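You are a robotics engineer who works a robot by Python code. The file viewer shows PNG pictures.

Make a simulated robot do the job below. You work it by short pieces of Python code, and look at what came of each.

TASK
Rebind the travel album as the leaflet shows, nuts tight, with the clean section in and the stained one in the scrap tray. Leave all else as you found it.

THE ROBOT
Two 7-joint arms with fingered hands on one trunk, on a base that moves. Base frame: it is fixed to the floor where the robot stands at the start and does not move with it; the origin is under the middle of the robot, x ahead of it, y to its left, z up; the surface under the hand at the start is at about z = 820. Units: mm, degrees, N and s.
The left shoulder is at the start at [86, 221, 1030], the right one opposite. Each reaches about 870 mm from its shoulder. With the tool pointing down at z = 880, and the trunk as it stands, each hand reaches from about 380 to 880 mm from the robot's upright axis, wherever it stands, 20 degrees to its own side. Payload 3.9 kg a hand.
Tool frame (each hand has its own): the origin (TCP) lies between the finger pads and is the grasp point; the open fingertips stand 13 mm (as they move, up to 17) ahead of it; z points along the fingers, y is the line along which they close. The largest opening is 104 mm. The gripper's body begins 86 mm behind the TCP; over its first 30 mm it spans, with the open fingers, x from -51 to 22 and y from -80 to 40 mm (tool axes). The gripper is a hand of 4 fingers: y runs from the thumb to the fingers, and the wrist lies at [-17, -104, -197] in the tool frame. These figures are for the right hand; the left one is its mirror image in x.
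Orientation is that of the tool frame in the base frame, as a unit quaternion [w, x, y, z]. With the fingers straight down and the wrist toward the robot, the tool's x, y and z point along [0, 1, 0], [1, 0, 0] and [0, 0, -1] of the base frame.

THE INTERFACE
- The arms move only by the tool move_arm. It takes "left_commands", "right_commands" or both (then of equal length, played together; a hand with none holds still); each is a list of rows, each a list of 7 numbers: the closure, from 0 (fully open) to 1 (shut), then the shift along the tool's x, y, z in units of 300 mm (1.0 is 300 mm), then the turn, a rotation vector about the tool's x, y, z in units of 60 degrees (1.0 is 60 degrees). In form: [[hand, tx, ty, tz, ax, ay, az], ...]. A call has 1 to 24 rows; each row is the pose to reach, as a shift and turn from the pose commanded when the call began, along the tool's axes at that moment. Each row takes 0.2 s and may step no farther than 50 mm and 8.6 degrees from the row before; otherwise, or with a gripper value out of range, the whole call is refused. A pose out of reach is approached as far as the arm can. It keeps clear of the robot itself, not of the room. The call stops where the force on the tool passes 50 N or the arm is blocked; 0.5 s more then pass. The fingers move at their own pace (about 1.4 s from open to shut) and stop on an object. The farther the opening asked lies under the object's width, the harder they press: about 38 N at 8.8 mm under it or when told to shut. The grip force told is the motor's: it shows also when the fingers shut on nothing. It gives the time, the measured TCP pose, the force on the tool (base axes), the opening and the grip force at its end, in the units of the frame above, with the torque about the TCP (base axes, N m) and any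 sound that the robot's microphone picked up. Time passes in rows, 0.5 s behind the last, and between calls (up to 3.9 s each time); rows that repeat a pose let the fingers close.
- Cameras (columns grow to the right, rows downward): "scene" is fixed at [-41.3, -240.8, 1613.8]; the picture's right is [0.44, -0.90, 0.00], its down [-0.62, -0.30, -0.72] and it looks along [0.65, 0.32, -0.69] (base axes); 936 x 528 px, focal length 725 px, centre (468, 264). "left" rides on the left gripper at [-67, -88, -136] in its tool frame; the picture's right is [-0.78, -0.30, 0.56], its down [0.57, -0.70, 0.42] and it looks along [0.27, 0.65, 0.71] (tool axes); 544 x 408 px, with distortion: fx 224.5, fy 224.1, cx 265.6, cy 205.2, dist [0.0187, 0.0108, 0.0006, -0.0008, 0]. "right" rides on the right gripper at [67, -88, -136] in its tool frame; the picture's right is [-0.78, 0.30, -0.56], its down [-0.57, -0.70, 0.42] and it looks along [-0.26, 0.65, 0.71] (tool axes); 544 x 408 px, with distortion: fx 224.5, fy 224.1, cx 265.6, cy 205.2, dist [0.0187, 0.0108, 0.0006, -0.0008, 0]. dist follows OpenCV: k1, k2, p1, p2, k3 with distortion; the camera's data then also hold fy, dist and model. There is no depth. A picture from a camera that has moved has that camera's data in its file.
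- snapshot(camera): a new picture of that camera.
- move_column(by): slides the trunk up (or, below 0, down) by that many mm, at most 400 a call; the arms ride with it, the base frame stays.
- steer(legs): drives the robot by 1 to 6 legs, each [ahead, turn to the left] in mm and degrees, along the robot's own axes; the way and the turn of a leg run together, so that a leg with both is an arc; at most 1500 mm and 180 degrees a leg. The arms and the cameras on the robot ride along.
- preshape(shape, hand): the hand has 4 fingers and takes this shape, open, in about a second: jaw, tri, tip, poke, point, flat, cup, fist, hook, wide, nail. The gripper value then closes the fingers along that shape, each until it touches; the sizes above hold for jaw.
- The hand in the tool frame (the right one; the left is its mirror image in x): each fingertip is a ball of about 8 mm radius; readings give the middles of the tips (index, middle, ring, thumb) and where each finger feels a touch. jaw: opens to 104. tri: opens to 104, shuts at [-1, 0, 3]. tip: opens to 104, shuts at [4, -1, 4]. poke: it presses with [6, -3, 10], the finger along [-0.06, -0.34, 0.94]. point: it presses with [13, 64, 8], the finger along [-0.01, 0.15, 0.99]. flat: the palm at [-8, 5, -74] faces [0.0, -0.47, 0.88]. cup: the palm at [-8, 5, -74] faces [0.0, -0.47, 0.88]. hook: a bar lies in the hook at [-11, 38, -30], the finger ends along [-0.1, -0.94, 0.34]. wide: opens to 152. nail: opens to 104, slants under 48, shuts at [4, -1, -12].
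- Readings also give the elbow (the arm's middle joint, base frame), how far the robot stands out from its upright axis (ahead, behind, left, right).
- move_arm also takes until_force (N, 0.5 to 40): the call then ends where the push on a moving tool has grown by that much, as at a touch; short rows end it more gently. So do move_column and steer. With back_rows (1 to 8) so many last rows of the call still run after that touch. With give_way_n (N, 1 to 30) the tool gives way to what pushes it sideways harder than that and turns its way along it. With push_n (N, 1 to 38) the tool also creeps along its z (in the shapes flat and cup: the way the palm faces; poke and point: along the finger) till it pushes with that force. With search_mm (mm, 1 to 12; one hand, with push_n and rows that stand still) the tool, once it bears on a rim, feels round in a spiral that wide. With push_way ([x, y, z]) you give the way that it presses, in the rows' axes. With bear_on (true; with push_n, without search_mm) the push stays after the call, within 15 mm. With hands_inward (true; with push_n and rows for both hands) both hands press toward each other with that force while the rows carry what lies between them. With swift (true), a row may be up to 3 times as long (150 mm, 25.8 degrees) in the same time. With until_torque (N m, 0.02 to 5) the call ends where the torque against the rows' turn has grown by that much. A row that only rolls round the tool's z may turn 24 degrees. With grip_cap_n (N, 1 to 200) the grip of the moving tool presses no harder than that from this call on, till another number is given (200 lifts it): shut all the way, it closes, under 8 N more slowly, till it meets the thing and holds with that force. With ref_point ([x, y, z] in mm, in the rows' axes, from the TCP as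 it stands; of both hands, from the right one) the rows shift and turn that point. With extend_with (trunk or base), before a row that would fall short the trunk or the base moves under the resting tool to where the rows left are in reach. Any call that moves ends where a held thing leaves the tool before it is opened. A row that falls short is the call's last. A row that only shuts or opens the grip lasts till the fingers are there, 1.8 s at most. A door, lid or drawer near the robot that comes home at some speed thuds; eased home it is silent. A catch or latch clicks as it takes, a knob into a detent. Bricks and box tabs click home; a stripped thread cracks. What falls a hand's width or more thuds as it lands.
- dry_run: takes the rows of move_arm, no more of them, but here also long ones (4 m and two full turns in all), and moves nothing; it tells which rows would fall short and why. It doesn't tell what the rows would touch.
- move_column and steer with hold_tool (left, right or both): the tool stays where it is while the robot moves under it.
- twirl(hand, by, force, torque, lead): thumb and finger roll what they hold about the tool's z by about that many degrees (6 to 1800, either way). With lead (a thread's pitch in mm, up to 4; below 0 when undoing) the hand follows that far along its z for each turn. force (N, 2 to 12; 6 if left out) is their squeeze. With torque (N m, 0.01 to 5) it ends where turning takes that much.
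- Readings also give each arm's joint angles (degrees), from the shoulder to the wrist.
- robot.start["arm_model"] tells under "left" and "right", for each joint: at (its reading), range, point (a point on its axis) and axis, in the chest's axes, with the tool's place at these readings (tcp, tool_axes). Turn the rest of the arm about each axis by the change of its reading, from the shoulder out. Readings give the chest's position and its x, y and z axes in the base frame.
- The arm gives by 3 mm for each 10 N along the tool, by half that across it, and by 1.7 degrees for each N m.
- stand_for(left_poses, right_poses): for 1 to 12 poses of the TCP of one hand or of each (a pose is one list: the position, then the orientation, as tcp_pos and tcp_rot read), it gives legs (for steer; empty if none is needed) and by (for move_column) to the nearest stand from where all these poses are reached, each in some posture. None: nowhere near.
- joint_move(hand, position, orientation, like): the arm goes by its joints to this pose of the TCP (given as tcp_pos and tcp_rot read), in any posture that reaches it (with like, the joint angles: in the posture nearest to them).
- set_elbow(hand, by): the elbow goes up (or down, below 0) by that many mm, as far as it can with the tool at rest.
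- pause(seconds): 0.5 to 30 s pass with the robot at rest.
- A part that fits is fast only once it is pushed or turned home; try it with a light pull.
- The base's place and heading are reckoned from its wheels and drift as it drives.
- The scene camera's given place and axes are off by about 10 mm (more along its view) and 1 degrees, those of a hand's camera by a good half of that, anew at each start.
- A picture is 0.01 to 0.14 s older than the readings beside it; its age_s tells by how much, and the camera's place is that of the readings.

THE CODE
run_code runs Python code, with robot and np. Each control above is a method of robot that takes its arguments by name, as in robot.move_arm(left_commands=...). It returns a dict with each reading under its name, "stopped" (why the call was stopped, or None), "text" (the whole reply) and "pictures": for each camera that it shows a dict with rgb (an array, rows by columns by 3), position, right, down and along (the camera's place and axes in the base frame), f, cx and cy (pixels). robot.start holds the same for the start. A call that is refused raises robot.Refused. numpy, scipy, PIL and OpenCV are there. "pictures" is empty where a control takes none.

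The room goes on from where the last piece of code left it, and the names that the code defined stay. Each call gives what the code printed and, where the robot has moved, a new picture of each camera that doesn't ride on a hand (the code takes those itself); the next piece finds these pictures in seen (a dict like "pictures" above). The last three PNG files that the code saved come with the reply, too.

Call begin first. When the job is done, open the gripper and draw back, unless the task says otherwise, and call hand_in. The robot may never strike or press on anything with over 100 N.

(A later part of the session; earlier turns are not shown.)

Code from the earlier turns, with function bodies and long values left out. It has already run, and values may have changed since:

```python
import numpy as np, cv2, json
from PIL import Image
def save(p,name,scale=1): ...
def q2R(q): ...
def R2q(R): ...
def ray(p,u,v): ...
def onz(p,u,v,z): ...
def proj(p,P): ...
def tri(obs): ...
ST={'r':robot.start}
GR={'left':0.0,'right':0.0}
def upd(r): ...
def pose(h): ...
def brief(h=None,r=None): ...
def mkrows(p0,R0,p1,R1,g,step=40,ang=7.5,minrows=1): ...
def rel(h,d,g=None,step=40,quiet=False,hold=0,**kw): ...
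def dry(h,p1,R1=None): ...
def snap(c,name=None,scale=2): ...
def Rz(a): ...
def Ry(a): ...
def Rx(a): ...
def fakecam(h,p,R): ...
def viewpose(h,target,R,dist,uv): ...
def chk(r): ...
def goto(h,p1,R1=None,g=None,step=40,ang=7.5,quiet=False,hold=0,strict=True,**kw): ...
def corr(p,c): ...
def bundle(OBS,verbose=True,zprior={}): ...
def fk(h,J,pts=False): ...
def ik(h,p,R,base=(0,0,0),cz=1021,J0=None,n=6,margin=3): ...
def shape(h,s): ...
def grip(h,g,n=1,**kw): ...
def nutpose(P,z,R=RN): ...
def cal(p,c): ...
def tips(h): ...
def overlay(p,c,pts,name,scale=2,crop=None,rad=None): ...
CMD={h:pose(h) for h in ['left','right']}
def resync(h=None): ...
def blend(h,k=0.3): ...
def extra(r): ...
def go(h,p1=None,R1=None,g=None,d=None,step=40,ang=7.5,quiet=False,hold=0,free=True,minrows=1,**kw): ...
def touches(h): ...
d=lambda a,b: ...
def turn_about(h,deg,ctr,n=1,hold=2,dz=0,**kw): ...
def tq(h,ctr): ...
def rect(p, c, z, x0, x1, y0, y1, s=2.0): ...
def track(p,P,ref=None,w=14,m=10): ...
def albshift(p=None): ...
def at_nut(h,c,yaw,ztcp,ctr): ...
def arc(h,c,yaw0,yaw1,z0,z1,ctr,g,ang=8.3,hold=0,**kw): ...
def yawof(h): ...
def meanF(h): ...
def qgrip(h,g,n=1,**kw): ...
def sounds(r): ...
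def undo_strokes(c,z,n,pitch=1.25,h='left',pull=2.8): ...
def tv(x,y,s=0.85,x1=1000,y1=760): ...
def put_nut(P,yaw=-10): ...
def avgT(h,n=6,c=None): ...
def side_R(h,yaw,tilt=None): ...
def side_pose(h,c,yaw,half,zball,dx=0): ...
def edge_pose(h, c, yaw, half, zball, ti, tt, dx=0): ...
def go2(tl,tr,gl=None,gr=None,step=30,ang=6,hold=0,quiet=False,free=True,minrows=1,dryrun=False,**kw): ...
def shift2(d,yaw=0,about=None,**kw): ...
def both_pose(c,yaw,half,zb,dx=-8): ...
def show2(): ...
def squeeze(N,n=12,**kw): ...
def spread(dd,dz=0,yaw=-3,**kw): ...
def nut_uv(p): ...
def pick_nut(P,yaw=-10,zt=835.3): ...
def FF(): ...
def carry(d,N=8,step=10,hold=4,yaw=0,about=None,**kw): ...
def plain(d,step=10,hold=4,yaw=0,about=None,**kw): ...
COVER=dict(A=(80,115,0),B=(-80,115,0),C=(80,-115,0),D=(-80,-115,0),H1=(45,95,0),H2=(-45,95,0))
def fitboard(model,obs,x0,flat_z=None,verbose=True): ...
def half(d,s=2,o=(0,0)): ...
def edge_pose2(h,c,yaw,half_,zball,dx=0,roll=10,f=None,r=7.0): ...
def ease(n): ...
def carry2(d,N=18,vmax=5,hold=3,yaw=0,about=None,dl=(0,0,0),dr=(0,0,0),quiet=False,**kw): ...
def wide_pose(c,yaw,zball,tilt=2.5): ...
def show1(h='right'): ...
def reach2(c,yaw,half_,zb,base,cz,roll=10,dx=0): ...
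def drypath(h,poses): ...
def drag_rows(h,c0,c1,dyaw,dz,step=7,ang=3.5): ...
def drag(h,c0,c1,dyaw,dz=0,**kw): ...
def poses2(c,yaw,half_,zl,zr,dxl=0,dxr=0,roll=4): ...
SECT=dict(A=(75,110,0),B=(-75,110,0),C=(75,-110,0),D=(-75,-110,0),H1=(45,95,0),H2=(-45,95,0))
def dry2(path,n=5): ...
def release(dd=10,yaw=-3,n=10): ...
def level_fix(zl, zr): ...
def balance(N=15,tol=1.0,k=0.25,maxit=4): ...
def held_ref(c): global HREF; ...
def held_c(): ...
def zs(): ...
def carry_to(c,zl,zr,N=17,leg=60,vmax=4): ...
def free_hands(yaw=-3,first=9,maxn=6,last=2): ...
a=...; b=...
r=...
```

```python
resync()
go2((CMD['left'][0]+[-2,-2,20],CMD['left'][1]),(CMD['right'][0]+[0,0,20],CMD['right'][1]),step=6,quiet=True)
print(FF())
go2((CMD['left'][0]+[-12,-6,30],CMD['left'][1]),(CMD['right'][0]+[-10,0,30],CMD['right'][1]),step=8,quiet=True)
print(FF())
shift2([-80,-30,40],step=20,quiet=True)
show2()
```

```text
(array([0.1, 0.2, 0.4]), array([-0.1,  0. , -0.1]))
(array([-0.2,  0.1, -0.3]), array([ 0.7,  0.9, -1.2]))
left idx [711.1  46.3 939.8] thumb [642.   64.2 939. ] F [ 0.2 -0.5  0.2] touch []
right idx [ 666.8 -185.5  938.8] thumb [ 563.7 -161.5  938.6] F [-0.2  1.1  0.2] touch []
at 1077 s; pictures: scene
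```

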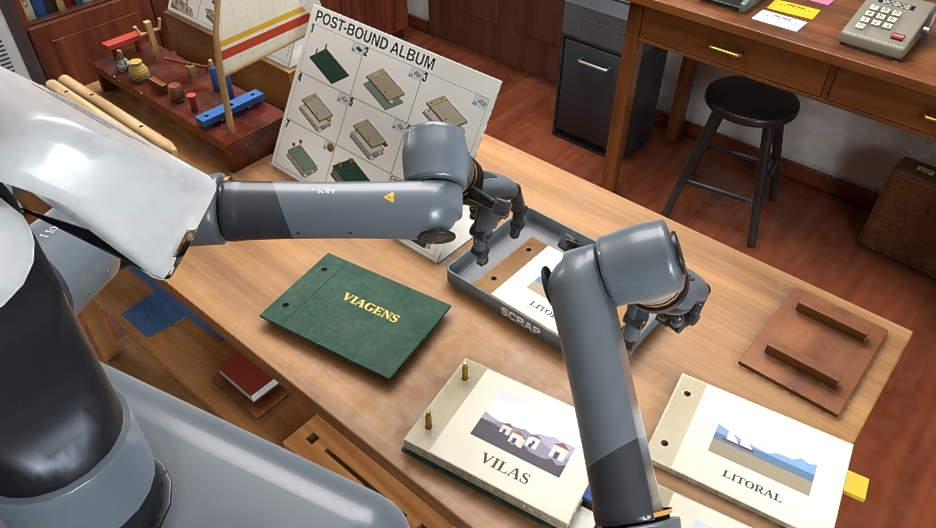

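```python
print(ST['r']['left_fingertips'],ST['r']['right_fingertips'],GR)
print([l for l in ST['r']['text'].split('\n') if 'chest' in l or 'trunk' in l])
cY=np.array([583.2,-337.8]); yY=-4.3
Pa=poses2(cY,yY,110+14,920,920,0,0,2)
Pb=poses2(cY,yY,110+10,830,828,0,0,2)
print(Pa[0][0],Pa[1][0],Pb[0][0],Pb[1][0])
Pc=poses2([463.5,-64.5],-3.8,110,890,890,0,0,2)
dry2([Pa,Pb,Pa,Pc])
```

```text
[[-9.9, 33.7, 3.8], [11.2, -3.0, -45.6], [30.2, -7.1, -54.0], [-0.4, -37.1, 3.0]] [[12.4, 51.8, 3.5], [-11.3, -4.4, -46.4], [-30.4, -7.1, -53.9], [0.0, -53.3, 3.2]] {'left': 0.47, 'right': 0.15}
['trunk travel left (down, up): [-652.0, 288.0]', 'chest position: [-0.4, 0.4, 1198.4]', 'chest axes: [[1.0, -0.0001, 0.0001], [0.0001, 1.0, 0.0003], [-0.0001, -0.0003, 1.0]]']
[ 594.4 -201.8  923.2] [ 572.9 -474.8  923.1] [ 594.1 -205.8  833.2] [ 573.2 -470.8  831.1]
every row is in reach
at 1077 s; pictures: scene
```

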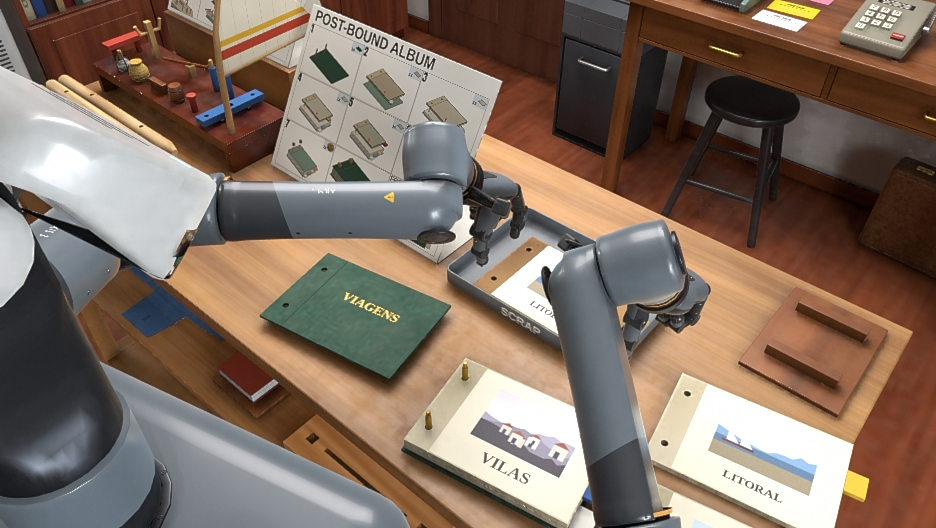

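```python
go2(*Pa,step=25,quiet=True,hold=2)
show2()
pL=snap('left','L.png'); pR=snap('right','R.png')
```

```text
left idx [ 629.  -209.2  921.2] thumb [ 557.8 -203.6  921.4] F [ 0.  -0.5 -0.2] touch []
right idx [ 625.7 -472.   920.5] thumb [ 520.2 -463.9  920.6] F [0.  0.1 0.2] touch []
at 1080 s; pictures: scene, L.png, R.png
```

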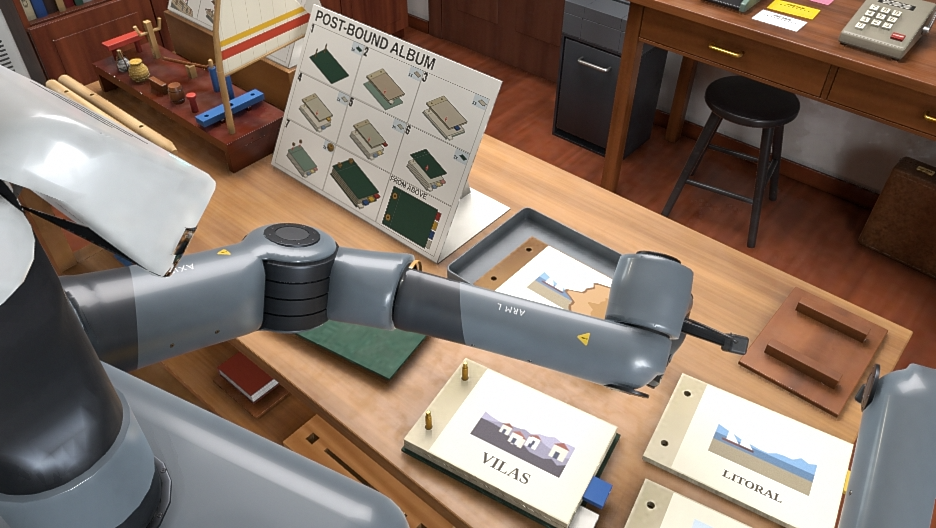

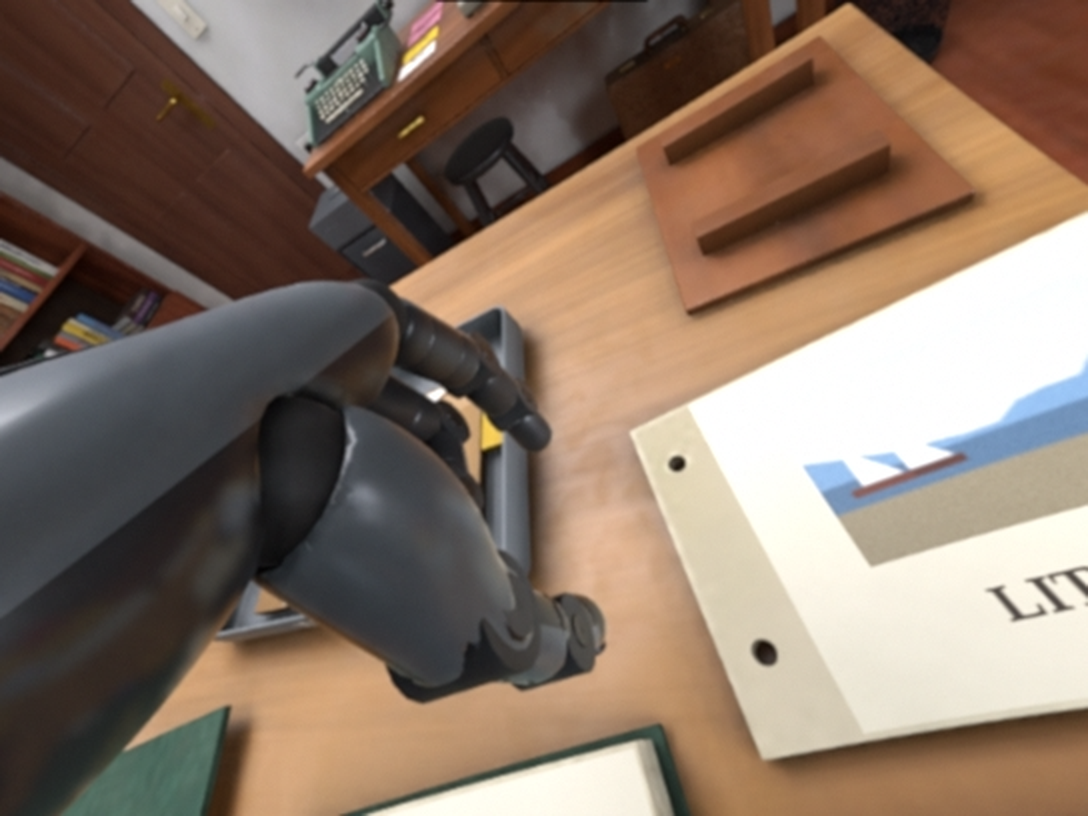

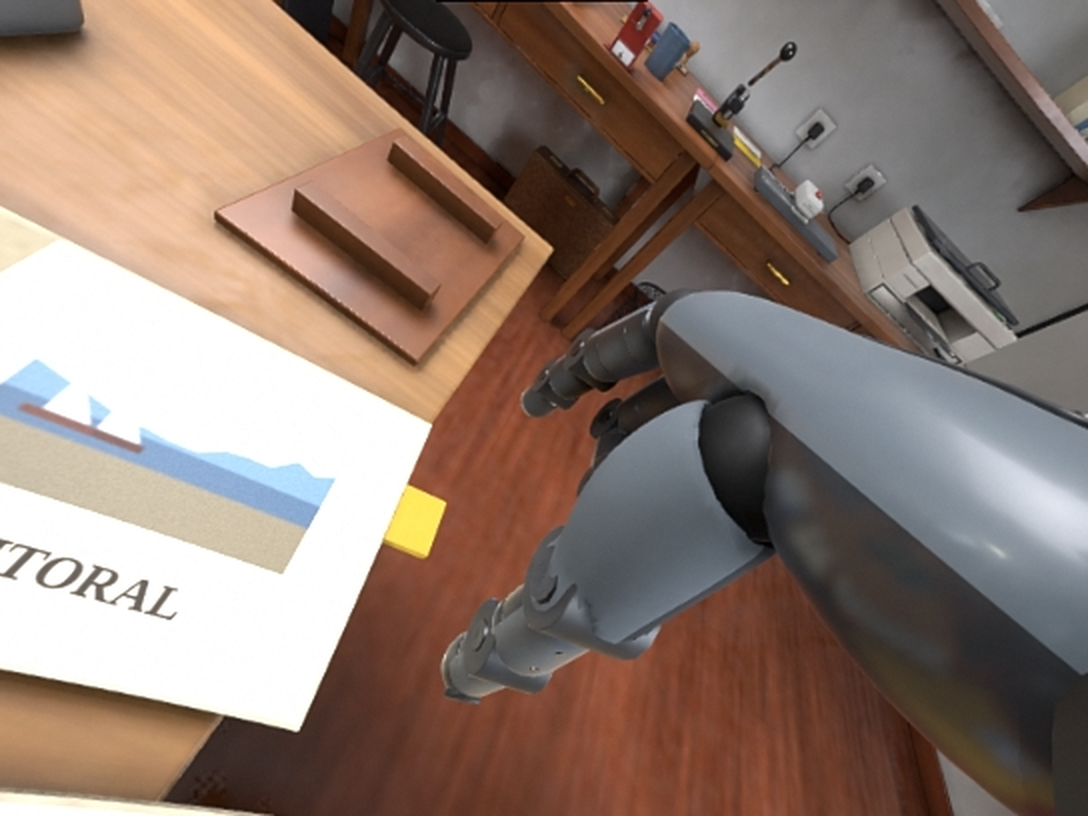

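```python
sc=seen['scene']
RY,tY=fitboard(SECT,[(pL,'left',half({'A':(630,432),'B':(763,759),'H1':(677,463),'H2':(764,652)})),(pR,'right',half({'C':(431,424),'D':(298,730)})),(sc,'scene',{'H1':(687.3,393.7),'H2':(664.3,443)})],[583,-338,829.6,-4.3],flat_z=829.6)
im=Image.fromarray(sc['rgb'][340:528,380:680]).resize((1200,752),Image.LANCZOS); im.save('a.png')
```

```text
pose [ 582.63 -336.26  829.66   -4.79   -0.01   -0.  ] res [ 1.6 -0.4  1.7 -0.9  0.2  0.5  0.2  0.8 -0.2  0.9 -0.9 -1.  -0.9 -1.7
 -1.4 -1.8  0.2 -0.1 -0. ]
at 1080 s; pictures: a.png
```

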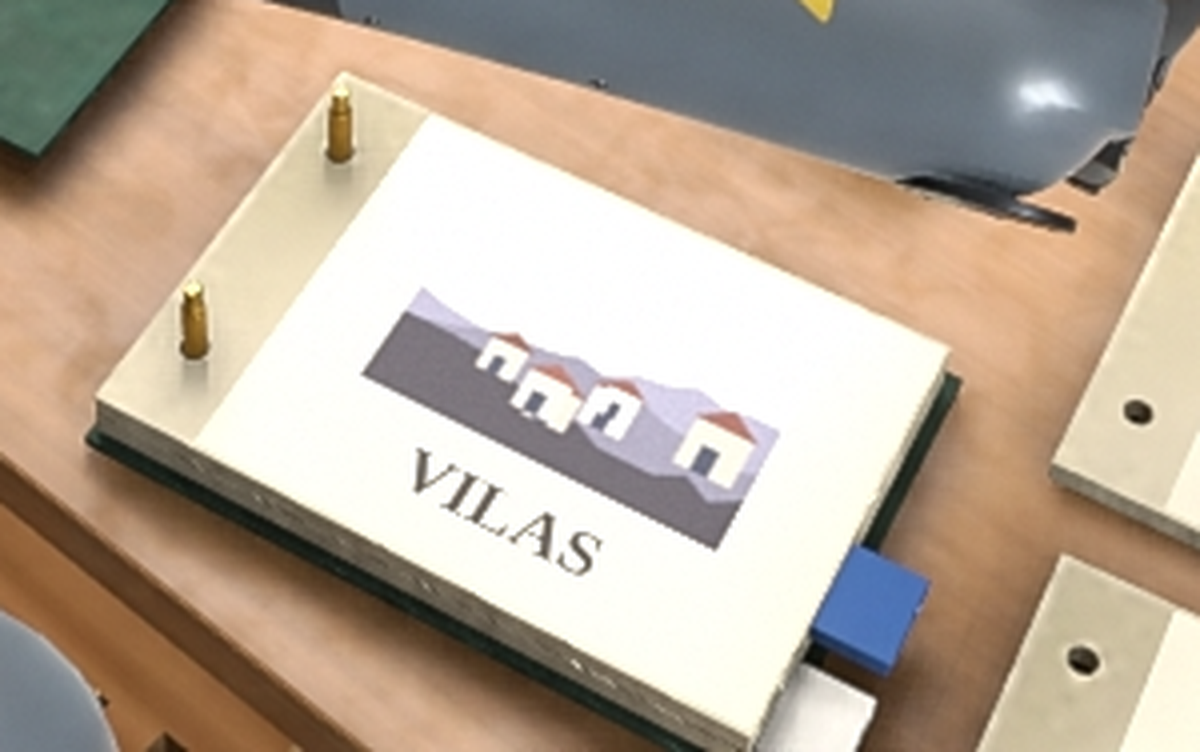

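```python
cY=np.array([582.8,-336.5]); yY=-4.6
P1=poses2(cY,yY,110+8,850,850,0,0,2)
go2(*P1,step=15,quiet=True,hold=2)
P2=poses2(cY,yY,110+8,834,834,0,0,2)
go2(*P2,step=4,quiet=True,hold=3)
show2()
r=go('left',d=[0,0,-8],step=0.8,until_force=1.5,quiet=True,free=False)
qgrip('left',GR['left'],3)
show2()
pL=snap('left','L.png'); pR=snap('right','R.png')
```

```text
left idx [ 628.7 -214.3  834.2] thumb [ 557.5 -208.7  834.4] F [-0.2  0.  -0.5] touch []
right idx [ 625.8 -465.9  834.6] thumb [ 520.3 -457.2  834.5] F [-0.3  0.2  0.1] touch []
left pos [594.3, -207.1, 832.8] rot [0.015, 0.687, 0.726, -0.013] F [-0.6, -0.4, 1.0] T [0.01, 0.03, -0.01] w 56.4 gf 0.0 J [77.3, -1.5, -92.5, 59.8, 41.8, -66.3, 98.4]
STOPPED: stopped in row 8 (left hand): the force on the tool changed by as much as was asked; the commanded pose now lies on the row's line, as far along as the tool got
  > left_touch: [-, -, -, [-3.7, -40.4, 13.0]]
  > stopped in row 8 (left hand): the force on the tool changed by as much as was asked; the commanded pose now lies on the row's line, as far along as the tool got
left idx [ 628.5 -215.4  829.2] thumb [ 558.2 -209.1  830. ] F [ 0.1 -0.   0.3] touch []
right idx [ 625.8 -466.   834.8] thumb [ 520.3 -457.3  834.7] F [ 0.1  0.  -0.1] touch []
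at 1086 s; pictures: scene, L.png, R.png
```

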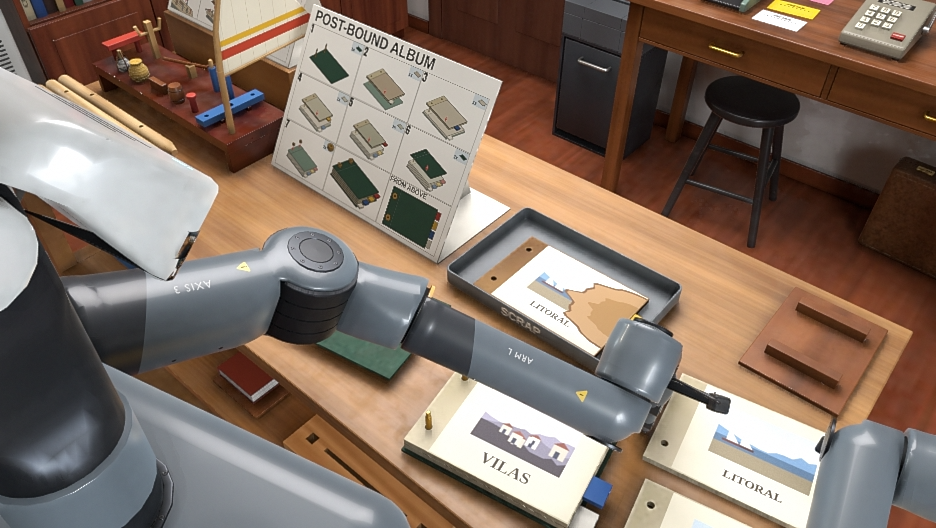

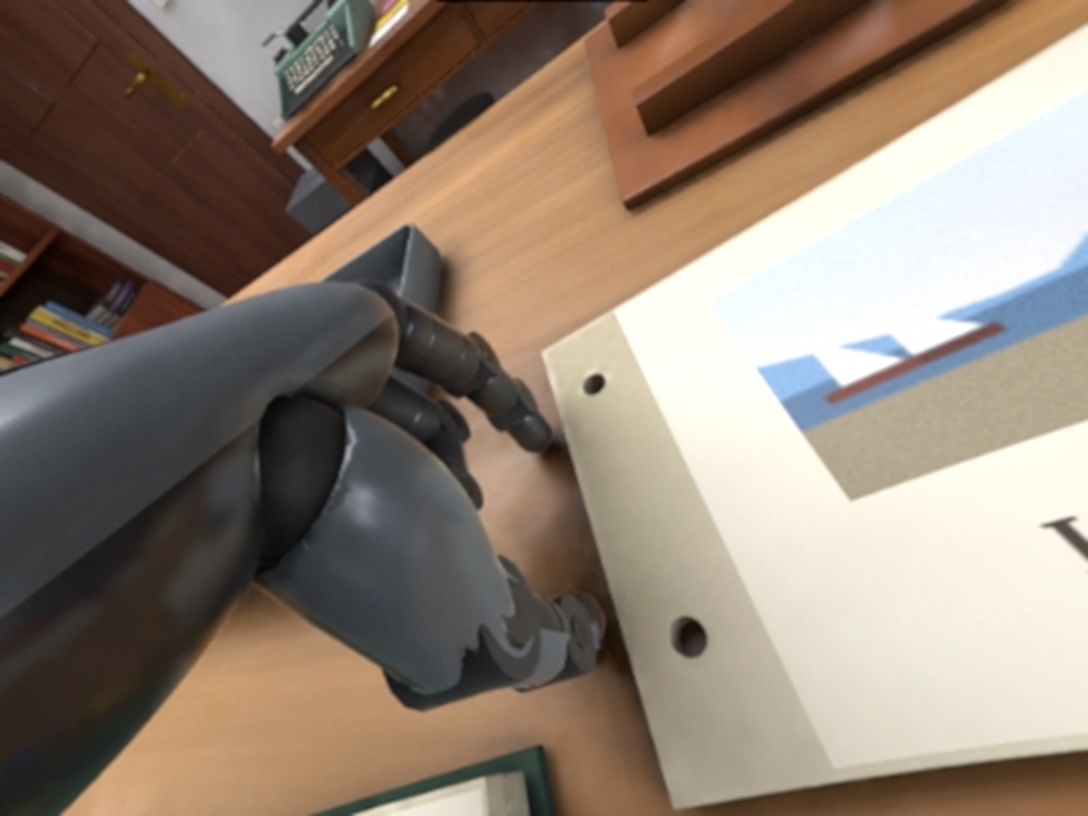

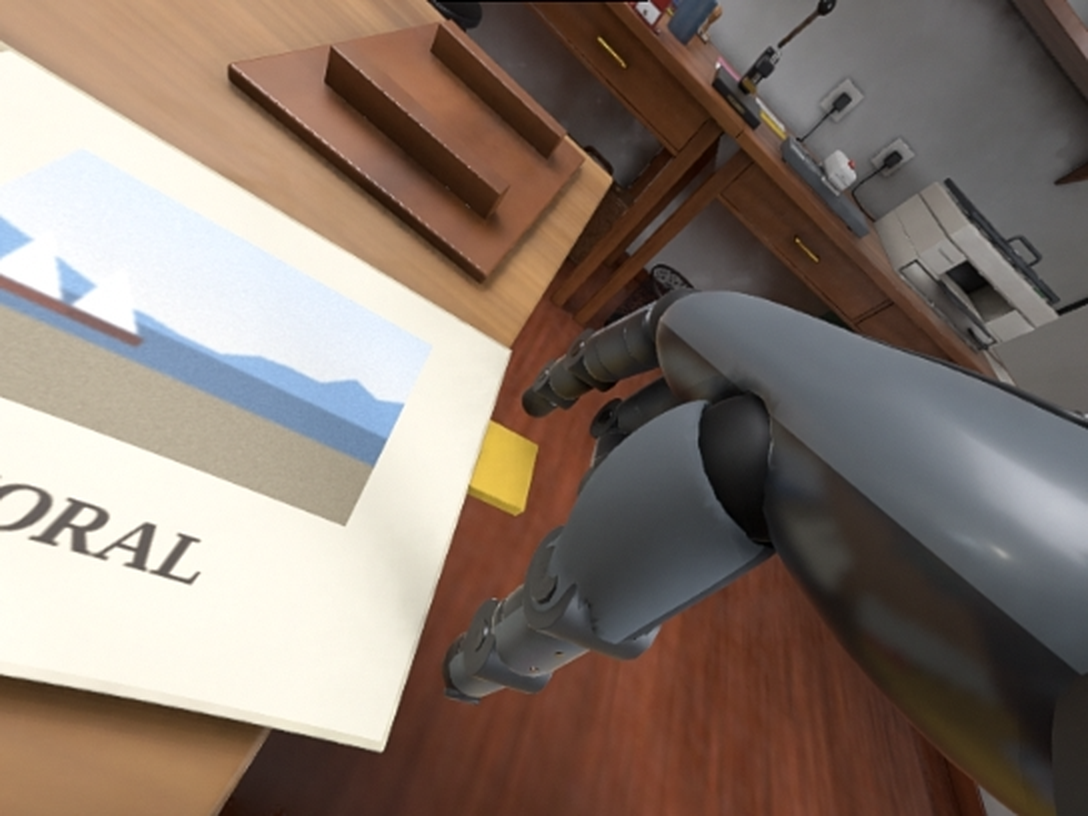

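```python
resync()
Tl=edge_pose2('left',cY,yY,110+3.5,829.5,0,2); Tr=edge_pose2('right',cY,yY,110+5,826.0,0,2)
go2(Tl,Tr,step=2,quiet=True,hold=3,free=False,grip_cap_n=1)
show2()
squeeze(6,10); show2()
```

```text
left idx [ 627.6 -219.   830.4] thumb [ 556.2 -213.5  830. ] F [0.2 0.1 1.8] touch [None, None, None, array([ 553. , -218.4,  820.5])]
right idx [ 625.1 -462.8  826.1] thumb [ 519.6 -454.1  826. ] F [-0.1  0.1 -0.1] touch []
  > left_mean force: [0.17, 4.9, 2.32]
  > left_touch: [[-16.5, 33.8, 5.4], -, -, [-4.7, -38.8, 5.0]]
  > right_mean force: [-0.32, -3.94, -0.14]
  > right_touch: [[17.4, 50.0, 2.8], -, -, [5.5, -52.6, 2.9]]
left idx [ 628.3 -224.   829.9] thumb [ 557.7 -217.1  830.9] F [0.2 4.9 2.3] touch [array([ 628.8, -230.6,  828.5]), None, None, array([ 555.6, -223.1,  827.4])]
right idx [ 623.6 -458.4  826.1] thumb [ 521.1 -450.6  826.5] F [-0.3 -3.9 -0.1] touch [array([ 624.4, -452.4,  827.3]), None, None, array([ 521.5, -443.4,  826.8])]
at 1090 s; pictures: scene
```

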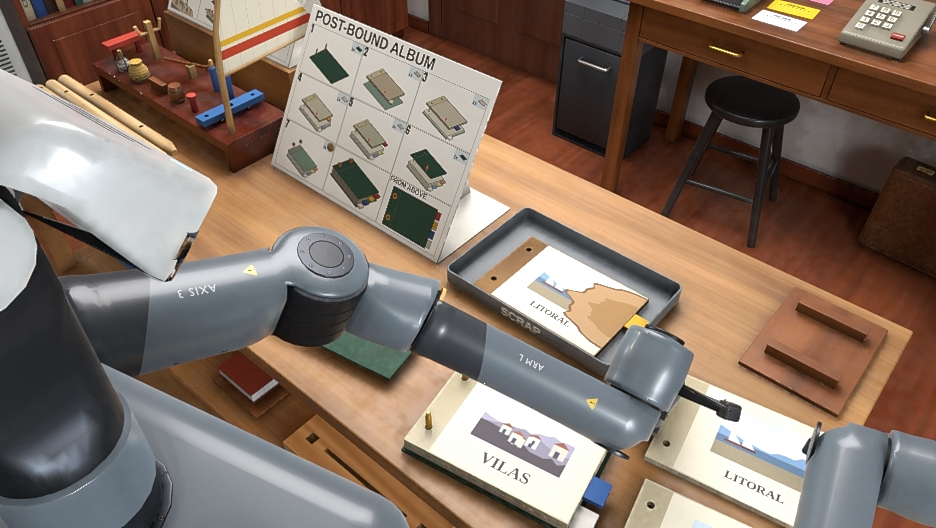

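```python
release(4.5,yY,n=5)
show2()
p,R=CMD['left']; t=tips('left'); a=t[3]
Q=Rz(yY)@Ry(1.3)@Rz(-yY)
go('left',a+Q@(p-a),Q@R,quiet=True,free=False,hold=4)
show2()
```

```text
rel (array([0.6, 2.5, 2.1]), array([-0.3, -1.9, -0.4])) [] None
left idx [ 627.8 -221.   830.4] thumb [ 557.8 -217.6  830.2] F [0.6 2.5 2.1] touch [None, None, None, array([ 554.6, -222.8,  825.7])]
right idx [ 623.2 -462.1  825. ] thumb [ 522.7 -454.2  826. ] F [-0.3 -1.9 -0.4] touch [None, None, None, array([ 521.8, -446.7,  826.9])]
left idx [ 626.3 -221.5  828.5] thumb [ 555.  -215.8  830.4] F [0.4 1.2 1.5] touch [array([ 629.6, -220.4,  819.4]), None, None, None]
right idx [ 623.2 -462.3  824.9] thumb [ 522.7 -454.4  825.9] F [-0.3 -1.6 -0. ] touch [None, None, None, array([ 522.4, -446.4,  827. ])]
at 1093 s; pictures: scene
```

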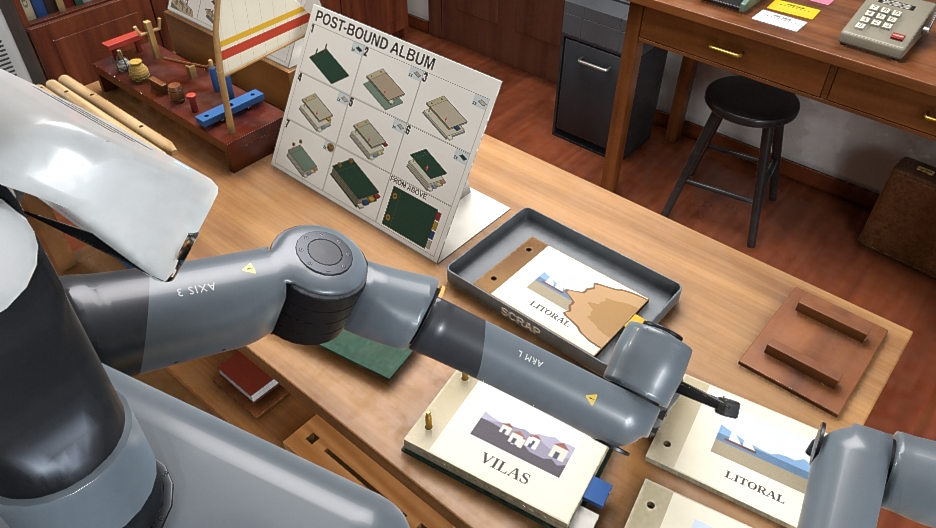

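```python
go('left',d=[0,0,-0.8],quiet=True,free=False,hold=3)
show2()
squeeze(8,8); show2()
squeeze(15,10); show2()
```

```text
left pos [592.6, -213.6, 832.1] rot [0.01, 0.685, 0.728, -0.011] F [0.5, 1.5, 0.3] T [-0.01, 0.05, 0.0] w 56.0 gf 0.0 J [79.7, -3.7, -95.0, 57.3, 45.7, -65.4, 99.1]
STOPPED: stopped in row 3 (right hand): the held thing left the tool; the commanded pose is now the measured one
  > left_mean force: [-0.78, 0.36, 1.6]
  > left_touch: [[-9.5, 36.9, 13.3], -, -, [-6.8, -39.0, 7.8]]
  > right_mean force: [-0.72, -1.76, 0.46]
  > right_touch: [-, -, -, [7.3, -54.1, 1.7]]
  > stopped in row 3 (right hand): the held thing left the tool; the commanded pose is now the measured one
Traceback (most recent call last):
  File "code104", line 1, in <module>
    go('left',d=[0,0,-0.8],quiet=True,free=False,hold=3)
    ~~^^^^^^^^^^^^^^^^^^^^^^^^^^^^^^^^^^^^^^^^^^^^^^^^^^
  File "code16", line 34, in go
    if 'out of reach' in r['text'] or (r['stopped'] and 'until_force' not in kw and 'until_torque' not in kw): raise RuntimeError('move fell short')
                                                                                                               ^^^^^^^^^^^^^^^^^^^^^^^^^^^^^^^^^^^^^
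RuntimeError: move fell short
at 1094 s; pictures: scene
```

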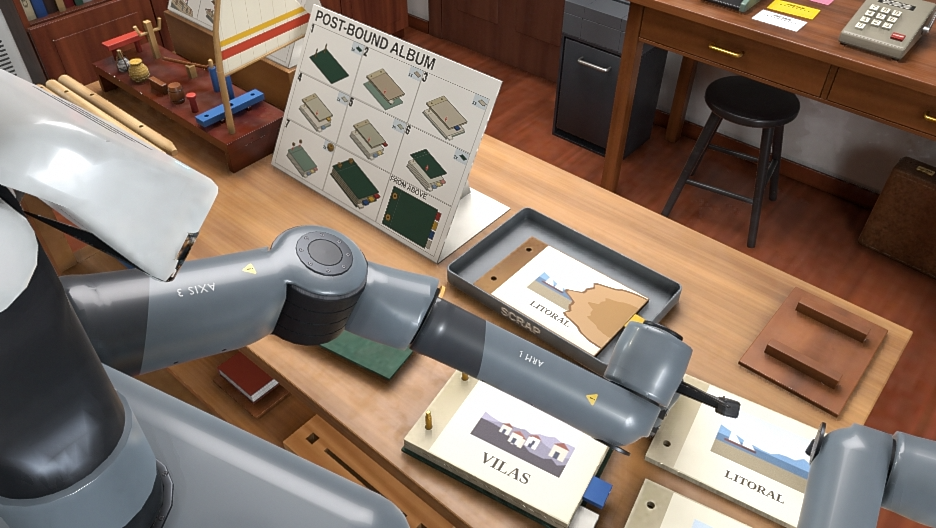

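```python
resync()
go('left',d=[0,0,-0.6],quiet=True,free=False,hold=2)
squeeze(8,8); show2()
squeeze(15,10); show2()
```

```text
> left_mean force: [-0.28, 6.86, 4.12]
  > left_touch: [[-16.3, 33.5, 5.1], -, -, [-4.9, -37.9, 6.0]]
  > right_mean force: [-0.36, -6.24, -0.42]
  > right_touch: [[17.2, 50.1, 2.0], -, -, [5.8, -52.6, 2.1]]
left idx [ 628.8 -224.3  828.1] thumb [ 558.7 -217.   829.7] F [-0.3  6.9  4.1] touch [array([ 628.9, -230.8,  827. ]), None, None, array([ 557. , -223.8,  825.7])]
right idx [ 625.4 -459.5  826.3] thumb [ 520.4 -449.3  826. ] F [-0.4 -6.2 -0.4] touch [array([ 625. , -452.9,  827.7]), None, None, array([ 522.2, -443.4,  827.3])]
  > left_mean force: [-1.23, 14.71, 4.88]
  > left_touch: [[-14.1, 35.1, 7.6], -, -, [-4.7, -37.2, 4.7]]
  > right_mean force: [-0.31, -13.95, -0.98]
  > right_touch: [[17.4, 49.8, 3.0], -, -, [6.6, -52.8, 2.3]]
left idx [ 630.4 -224.2  828.7] thumb [ 558.7 -216.7  831.2] F [-1.2 14.7  4.9] touch [array([ 630.3, -228.4,  825.7]), None, None, array([ 557.6, -223.1,  828.4])]
right idx [ 623.7 -458.9  826.7] thumb [ 519.4 -448.4  828.1] F [ -0.3 -13.9  -1. ] touch [array([ 623.1, -451.9,  827. ]), None, None, array([ 520.4, -441.9,  827.7])]
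at 1099 s; pictures: scene
```

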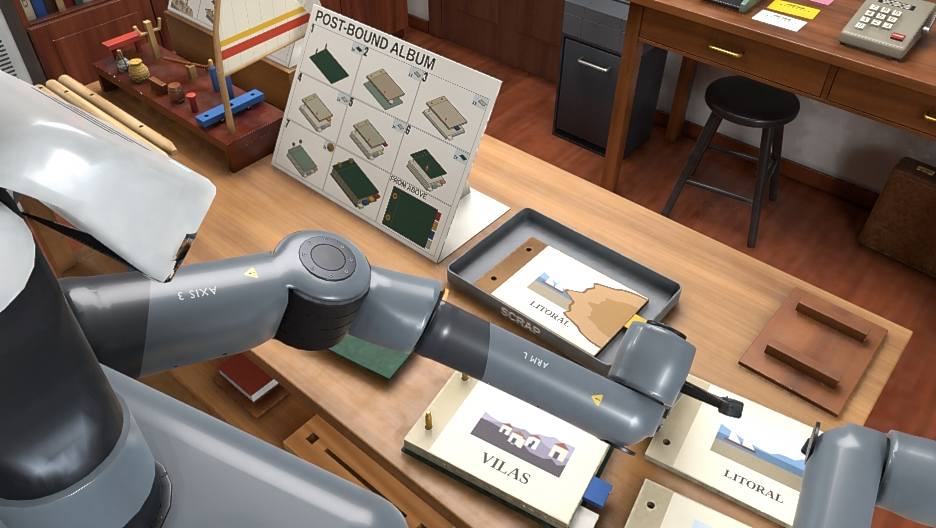

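```python
pL0=snap('left'); pR0=snap('right')
carry2([0,0,8],N=15,vmax=1.5,hold=5); show2()
pL=snap('left','L.png'); pR=snap('right','R.png')
```

```text
L [596.2, -217.5, 838.6] R [571.5, -458.5, 836.9] FL [ 2.2 13.9 -0.1] FR [ -2.3 -13.7  -0.4] sum [-0.2  0.2 -0.5] w 54.7 89.3 []
left idx [ 633.2 -225.   835.1] thumb [ 561.7 -215.9  836.4] F [ 2.2 13.9 -0.1] touch [array([ 634.1, -229.5,  827.6]), None, None, array([ 555.7, -220.2,  829. ])]
right idx [ 622.2 -457.9  832.2] thumb [ 517.7 -445.9  834.6] F [ -2.3 -13.7  -0.4] touch [array([ 623.3, -452.1,  834.9]), None, None, array([ 519.7, -440.3,  836. ])]
at 1103 s; pictures: scene, L.png, R.png
```

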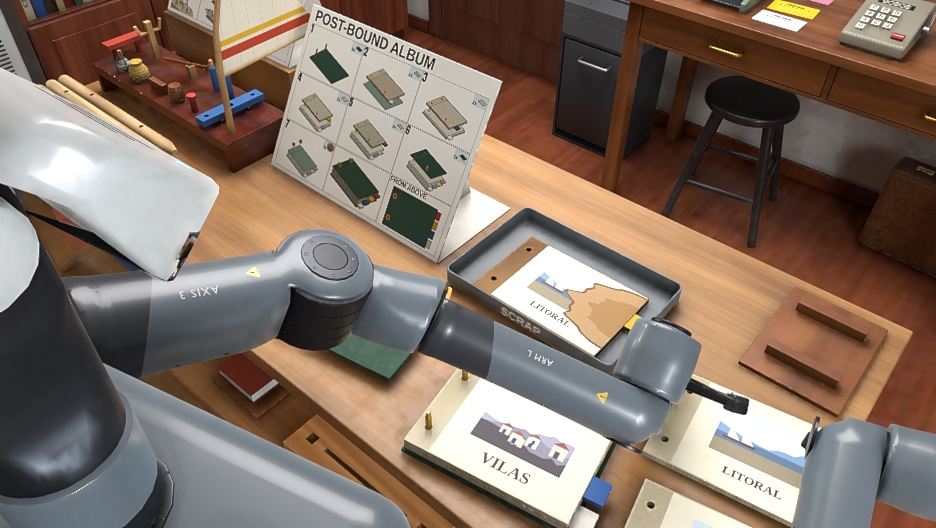

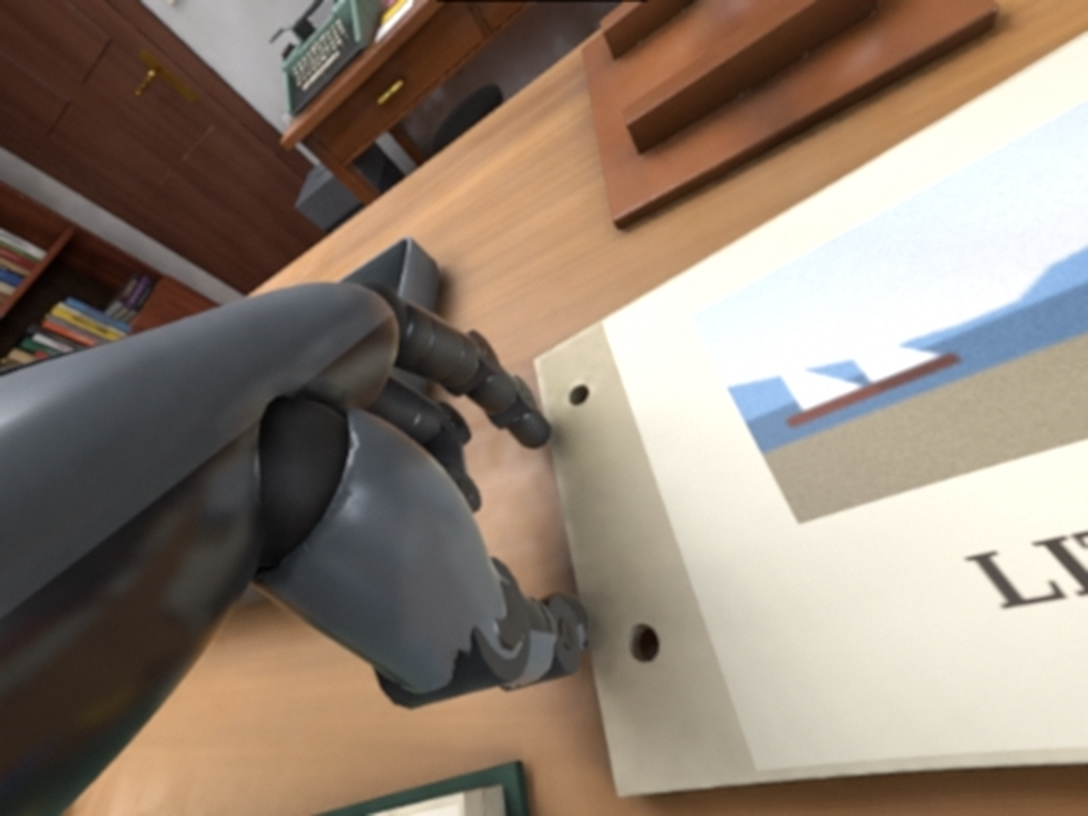

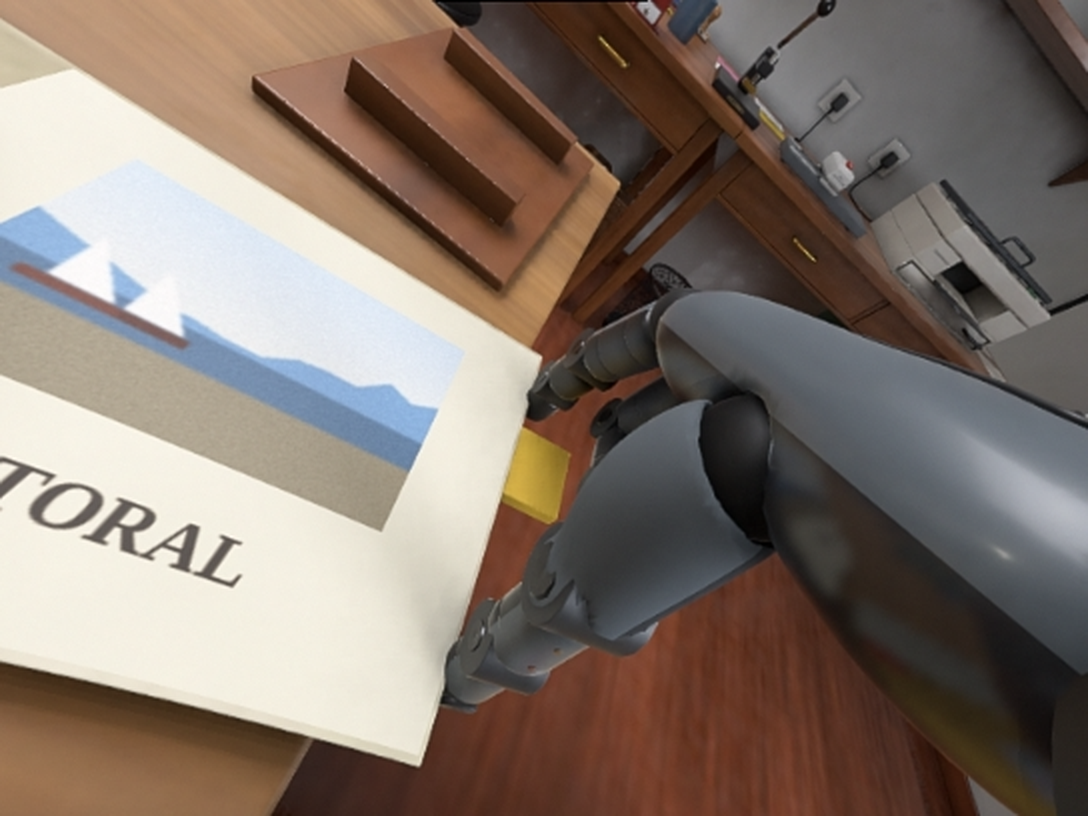

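```python
carry2([0,0,0],dr=(0,0,-6),N=10,vmax=1.5,hold=3)
free_hands(yY,first=8)
print(ST['r']['left_fingertips'])
```

```text
L [595.7, -218.1, 838.6] R [571.2, -459.1, 831.5] FL [ 1.3 10.1 -0.8] FR [ -1.3 -10.   -1. ] sum [-0.   0.1 -1.8] w 54.7 90.1 []
rel (array([ 0.1, -0.8,  0.4]), array([ 0.1, -0.2,  0.3])) [] stopped in row 12 (left hand): the held thing left the tool; the commanded pose is now the measured one
rel (array([ 0.1, -0.5, -0.4]), array([ 0.1,  0.3, -0.3])) [] None
rel (array([-0.3,  0.1, -0. ]), array([-0.2, -0.2,  0. ])) [] None
left idx [ 628.5 -216.1  835.9] thumb [ 555.4 -210.5  836.5] F [-0.3  0.1 -0. ] touch []
right idx [ 623.4 -465.8  827.3] thumb [ 519.1 -455.7  827.7] F [-0.2 -0.2  0. ] touch []
[[-9.6, 35.2, 3.5], [11.5, -2.9, -45.9], [29.1, -6.7, -54.2], [0.5, -37.4, 2.9]]
at 1111 s; pictures: scene
```

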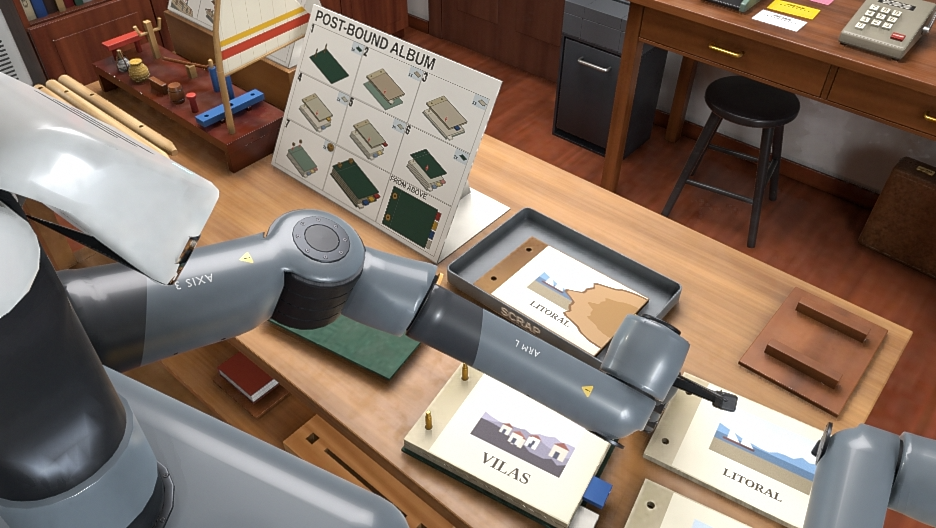

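```python
pL=snap('left','L.png'); pR=snap('right','R.png')
sc=seen['scene']
save(rect(sc,'scene',850,560,900,-260,180,2),'a.png')
P2=(edge_pose2('left',cY,yY,118,838,0,25),edge_pose2('right',cY,yY,118,826,0,2))
P3=(edge_pose2('left',cY,yY,110,900,0,25),edge_pose2('right',cY,yY,110,895,0,2))
cA=np.array([463.5,-64.5]); yA=-3.8
P4=(edge_pose2('left',cA,yA,110,900,0,25),edge_pose2('right',cA,yA,110,895,0,2))
P5=(edge_pose2('left',cA,yA,110,852,0,25),edge_pose2('right',cA,yA,110,848,0,2))
dry2([P2,P3,P4,P5])
print(P2[0][1])
```

```text
every row is in reach
[[-0.1  1.  -0. ]
 [ 0.9  0.  -0.4]
 [-0.4 -0.1 -0.9]]
at 1111 s; pictures: scene, L.png, R.png, a.png
```

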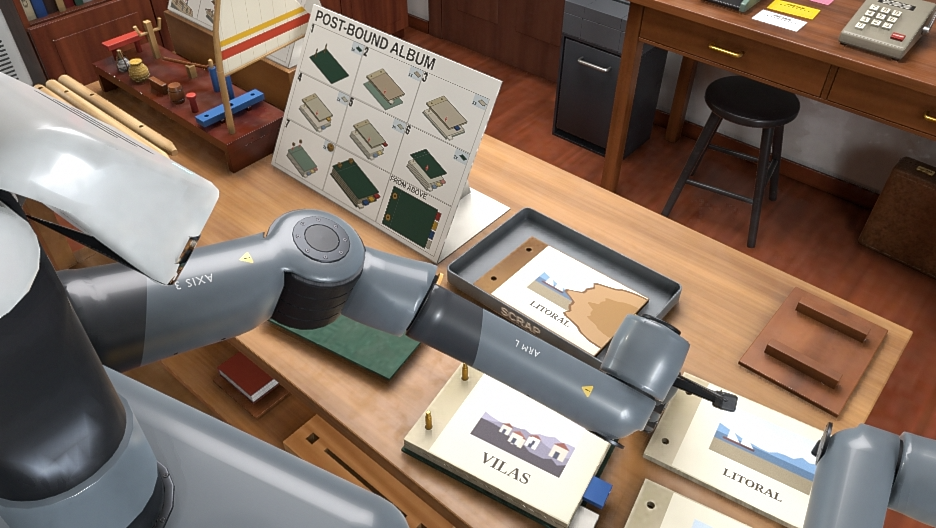

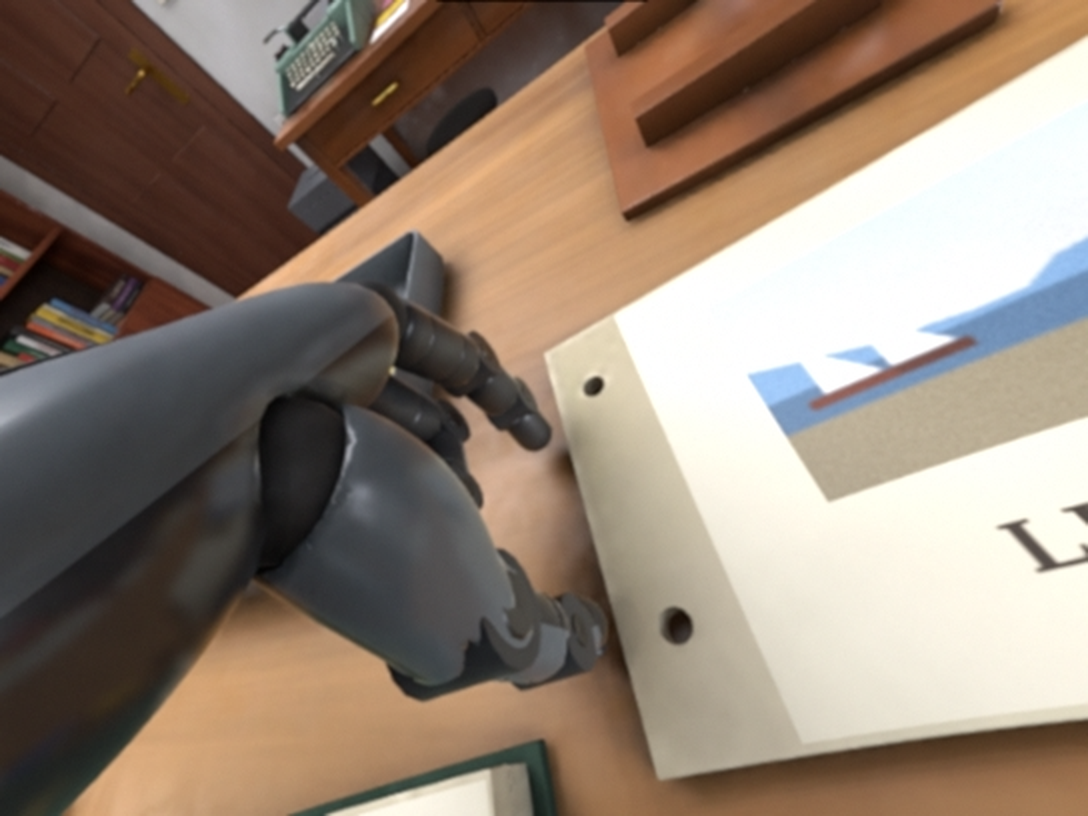

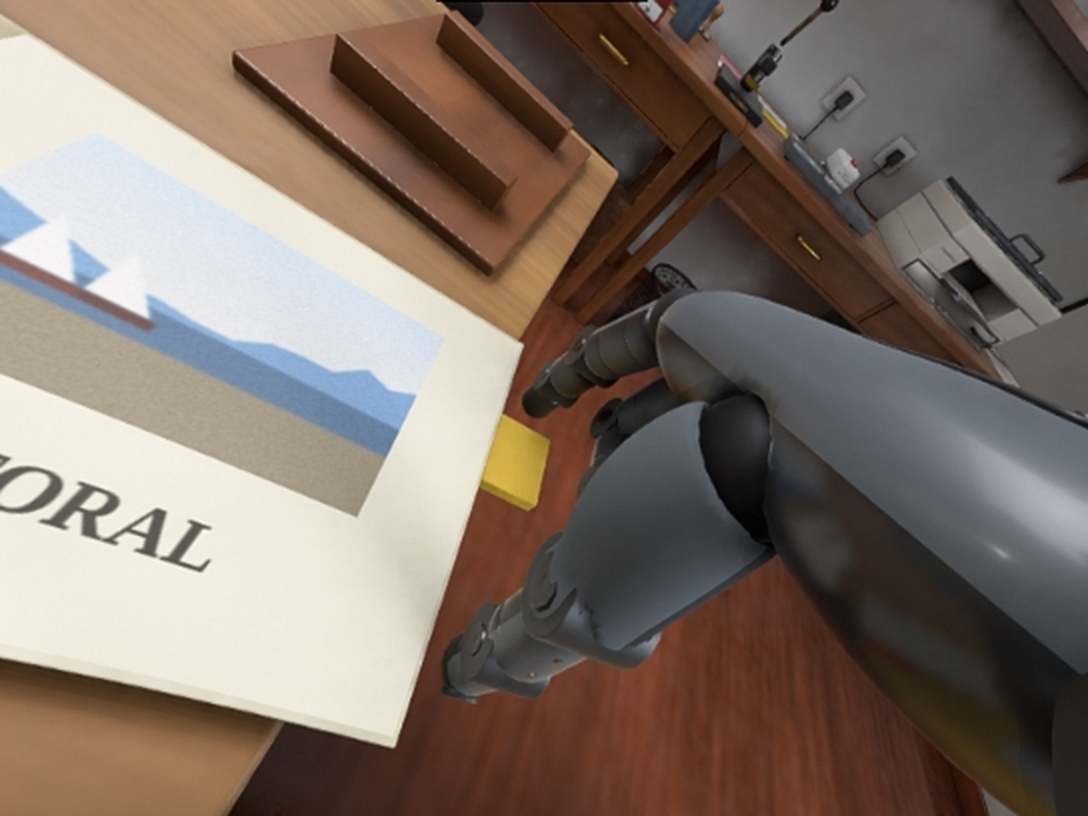

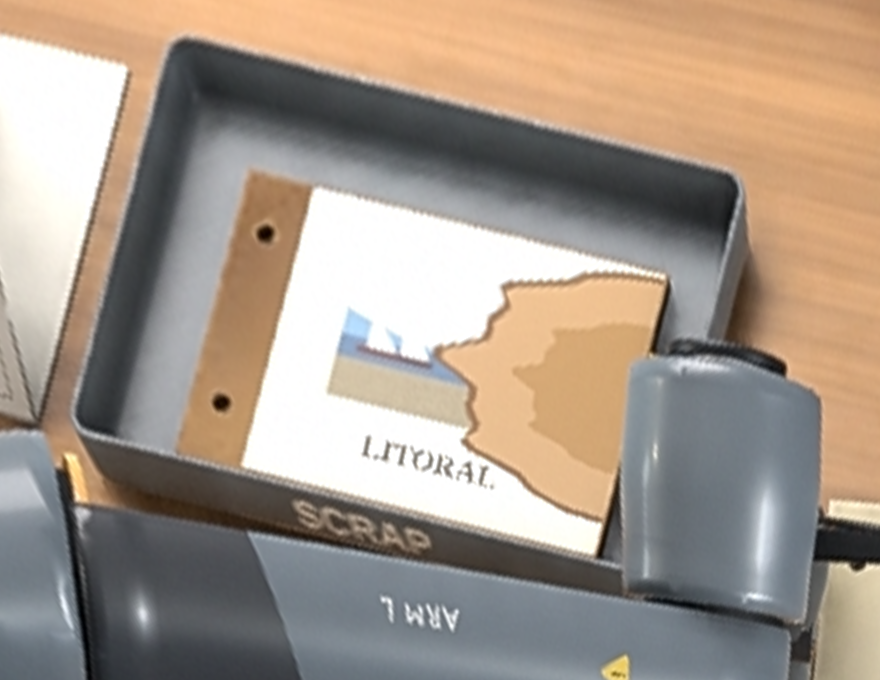

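```python
RY,tY=fitboard(SECT,[(pL,'left',half({'A':(545,354),'B':(657,779),'H1':(594,385),'H2':(676,626)})),(pR,'right',half({'C':(523,344),'D':(395,743)}))],[583,-338,829.6,-4.3],flat_z=829.3)
cY=tY[:2]+[0,0.5]; yY=np.degrees(np.arctan2(RY[1,0],RY[0,0]))
go('left',d=[0,0,12],quiet=True)
go('left',*edge_pose2('left',cY,yY,116,850,0,24),quiet=True,hold=2,ang=5)
show2()
r=go('left',*edge_pose2('left',cY,yY,116,836,0,24),quiet=True,step=3,until_force=2)
r=go('left',d=[0,0,-9],step=0.8,until_force=1.5,quiet=True,free=False)
qgrip('left',GR['left'],3)
show2()
pL=snap('left','L.png')
```

```text
pose [ 585.15 -337.23  829.88   -5.5     0.02    0.04] res [ 1.4 -0.5  3.2 -1.5 -0.3  1.1 -0.5  0.7 -0.5 -0.1 -2.7 -1.   1.7  0.2
  0.4]
left idx [ 635.2 -218.4  849.6] thumb [ 562.2 -211.   849.4] F [0.2 0.1 0.2] touch []
right idx [ 623.4 -466.1  827.4] thumb [ 519.2 -455.7  827.7] F [0.1 0.3 0.1] touch []
left pos [598.0, -209.9, 832.1] rot [0.132, 0.678, 0.705, -0.161] F [-0.2, -0.7, 0.1] T [0.0, 0.03, 0.01] w 55.4 gf 0.0 J [72.6, 11.5, -92.9, 72.2, 34.0, -47.0, 113.4]
STOPPED: stopped in row 9 (left hand): the force on the tool changed by as much as was asked; the commanded pose now lies on the row's line, as far along as the tool got
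  > stopped in row 9 (left hand): the force on the tool changed by as much as was asked; the commanded pose now lies on the row's line, as far along as the tool got
left idx [ 633.4 -219.4  831.3] thumb [ 561.7 -212.2  831.8] F [-0.2 -0.1 -0.3] touch []
right idx [ 623.5 -465.7  827.3] thumb [ 519.2 -455.6  827.9] F [ 0.2  0.1 -0. ] touch []
at 1117 s; pictures: scene, L.png
```

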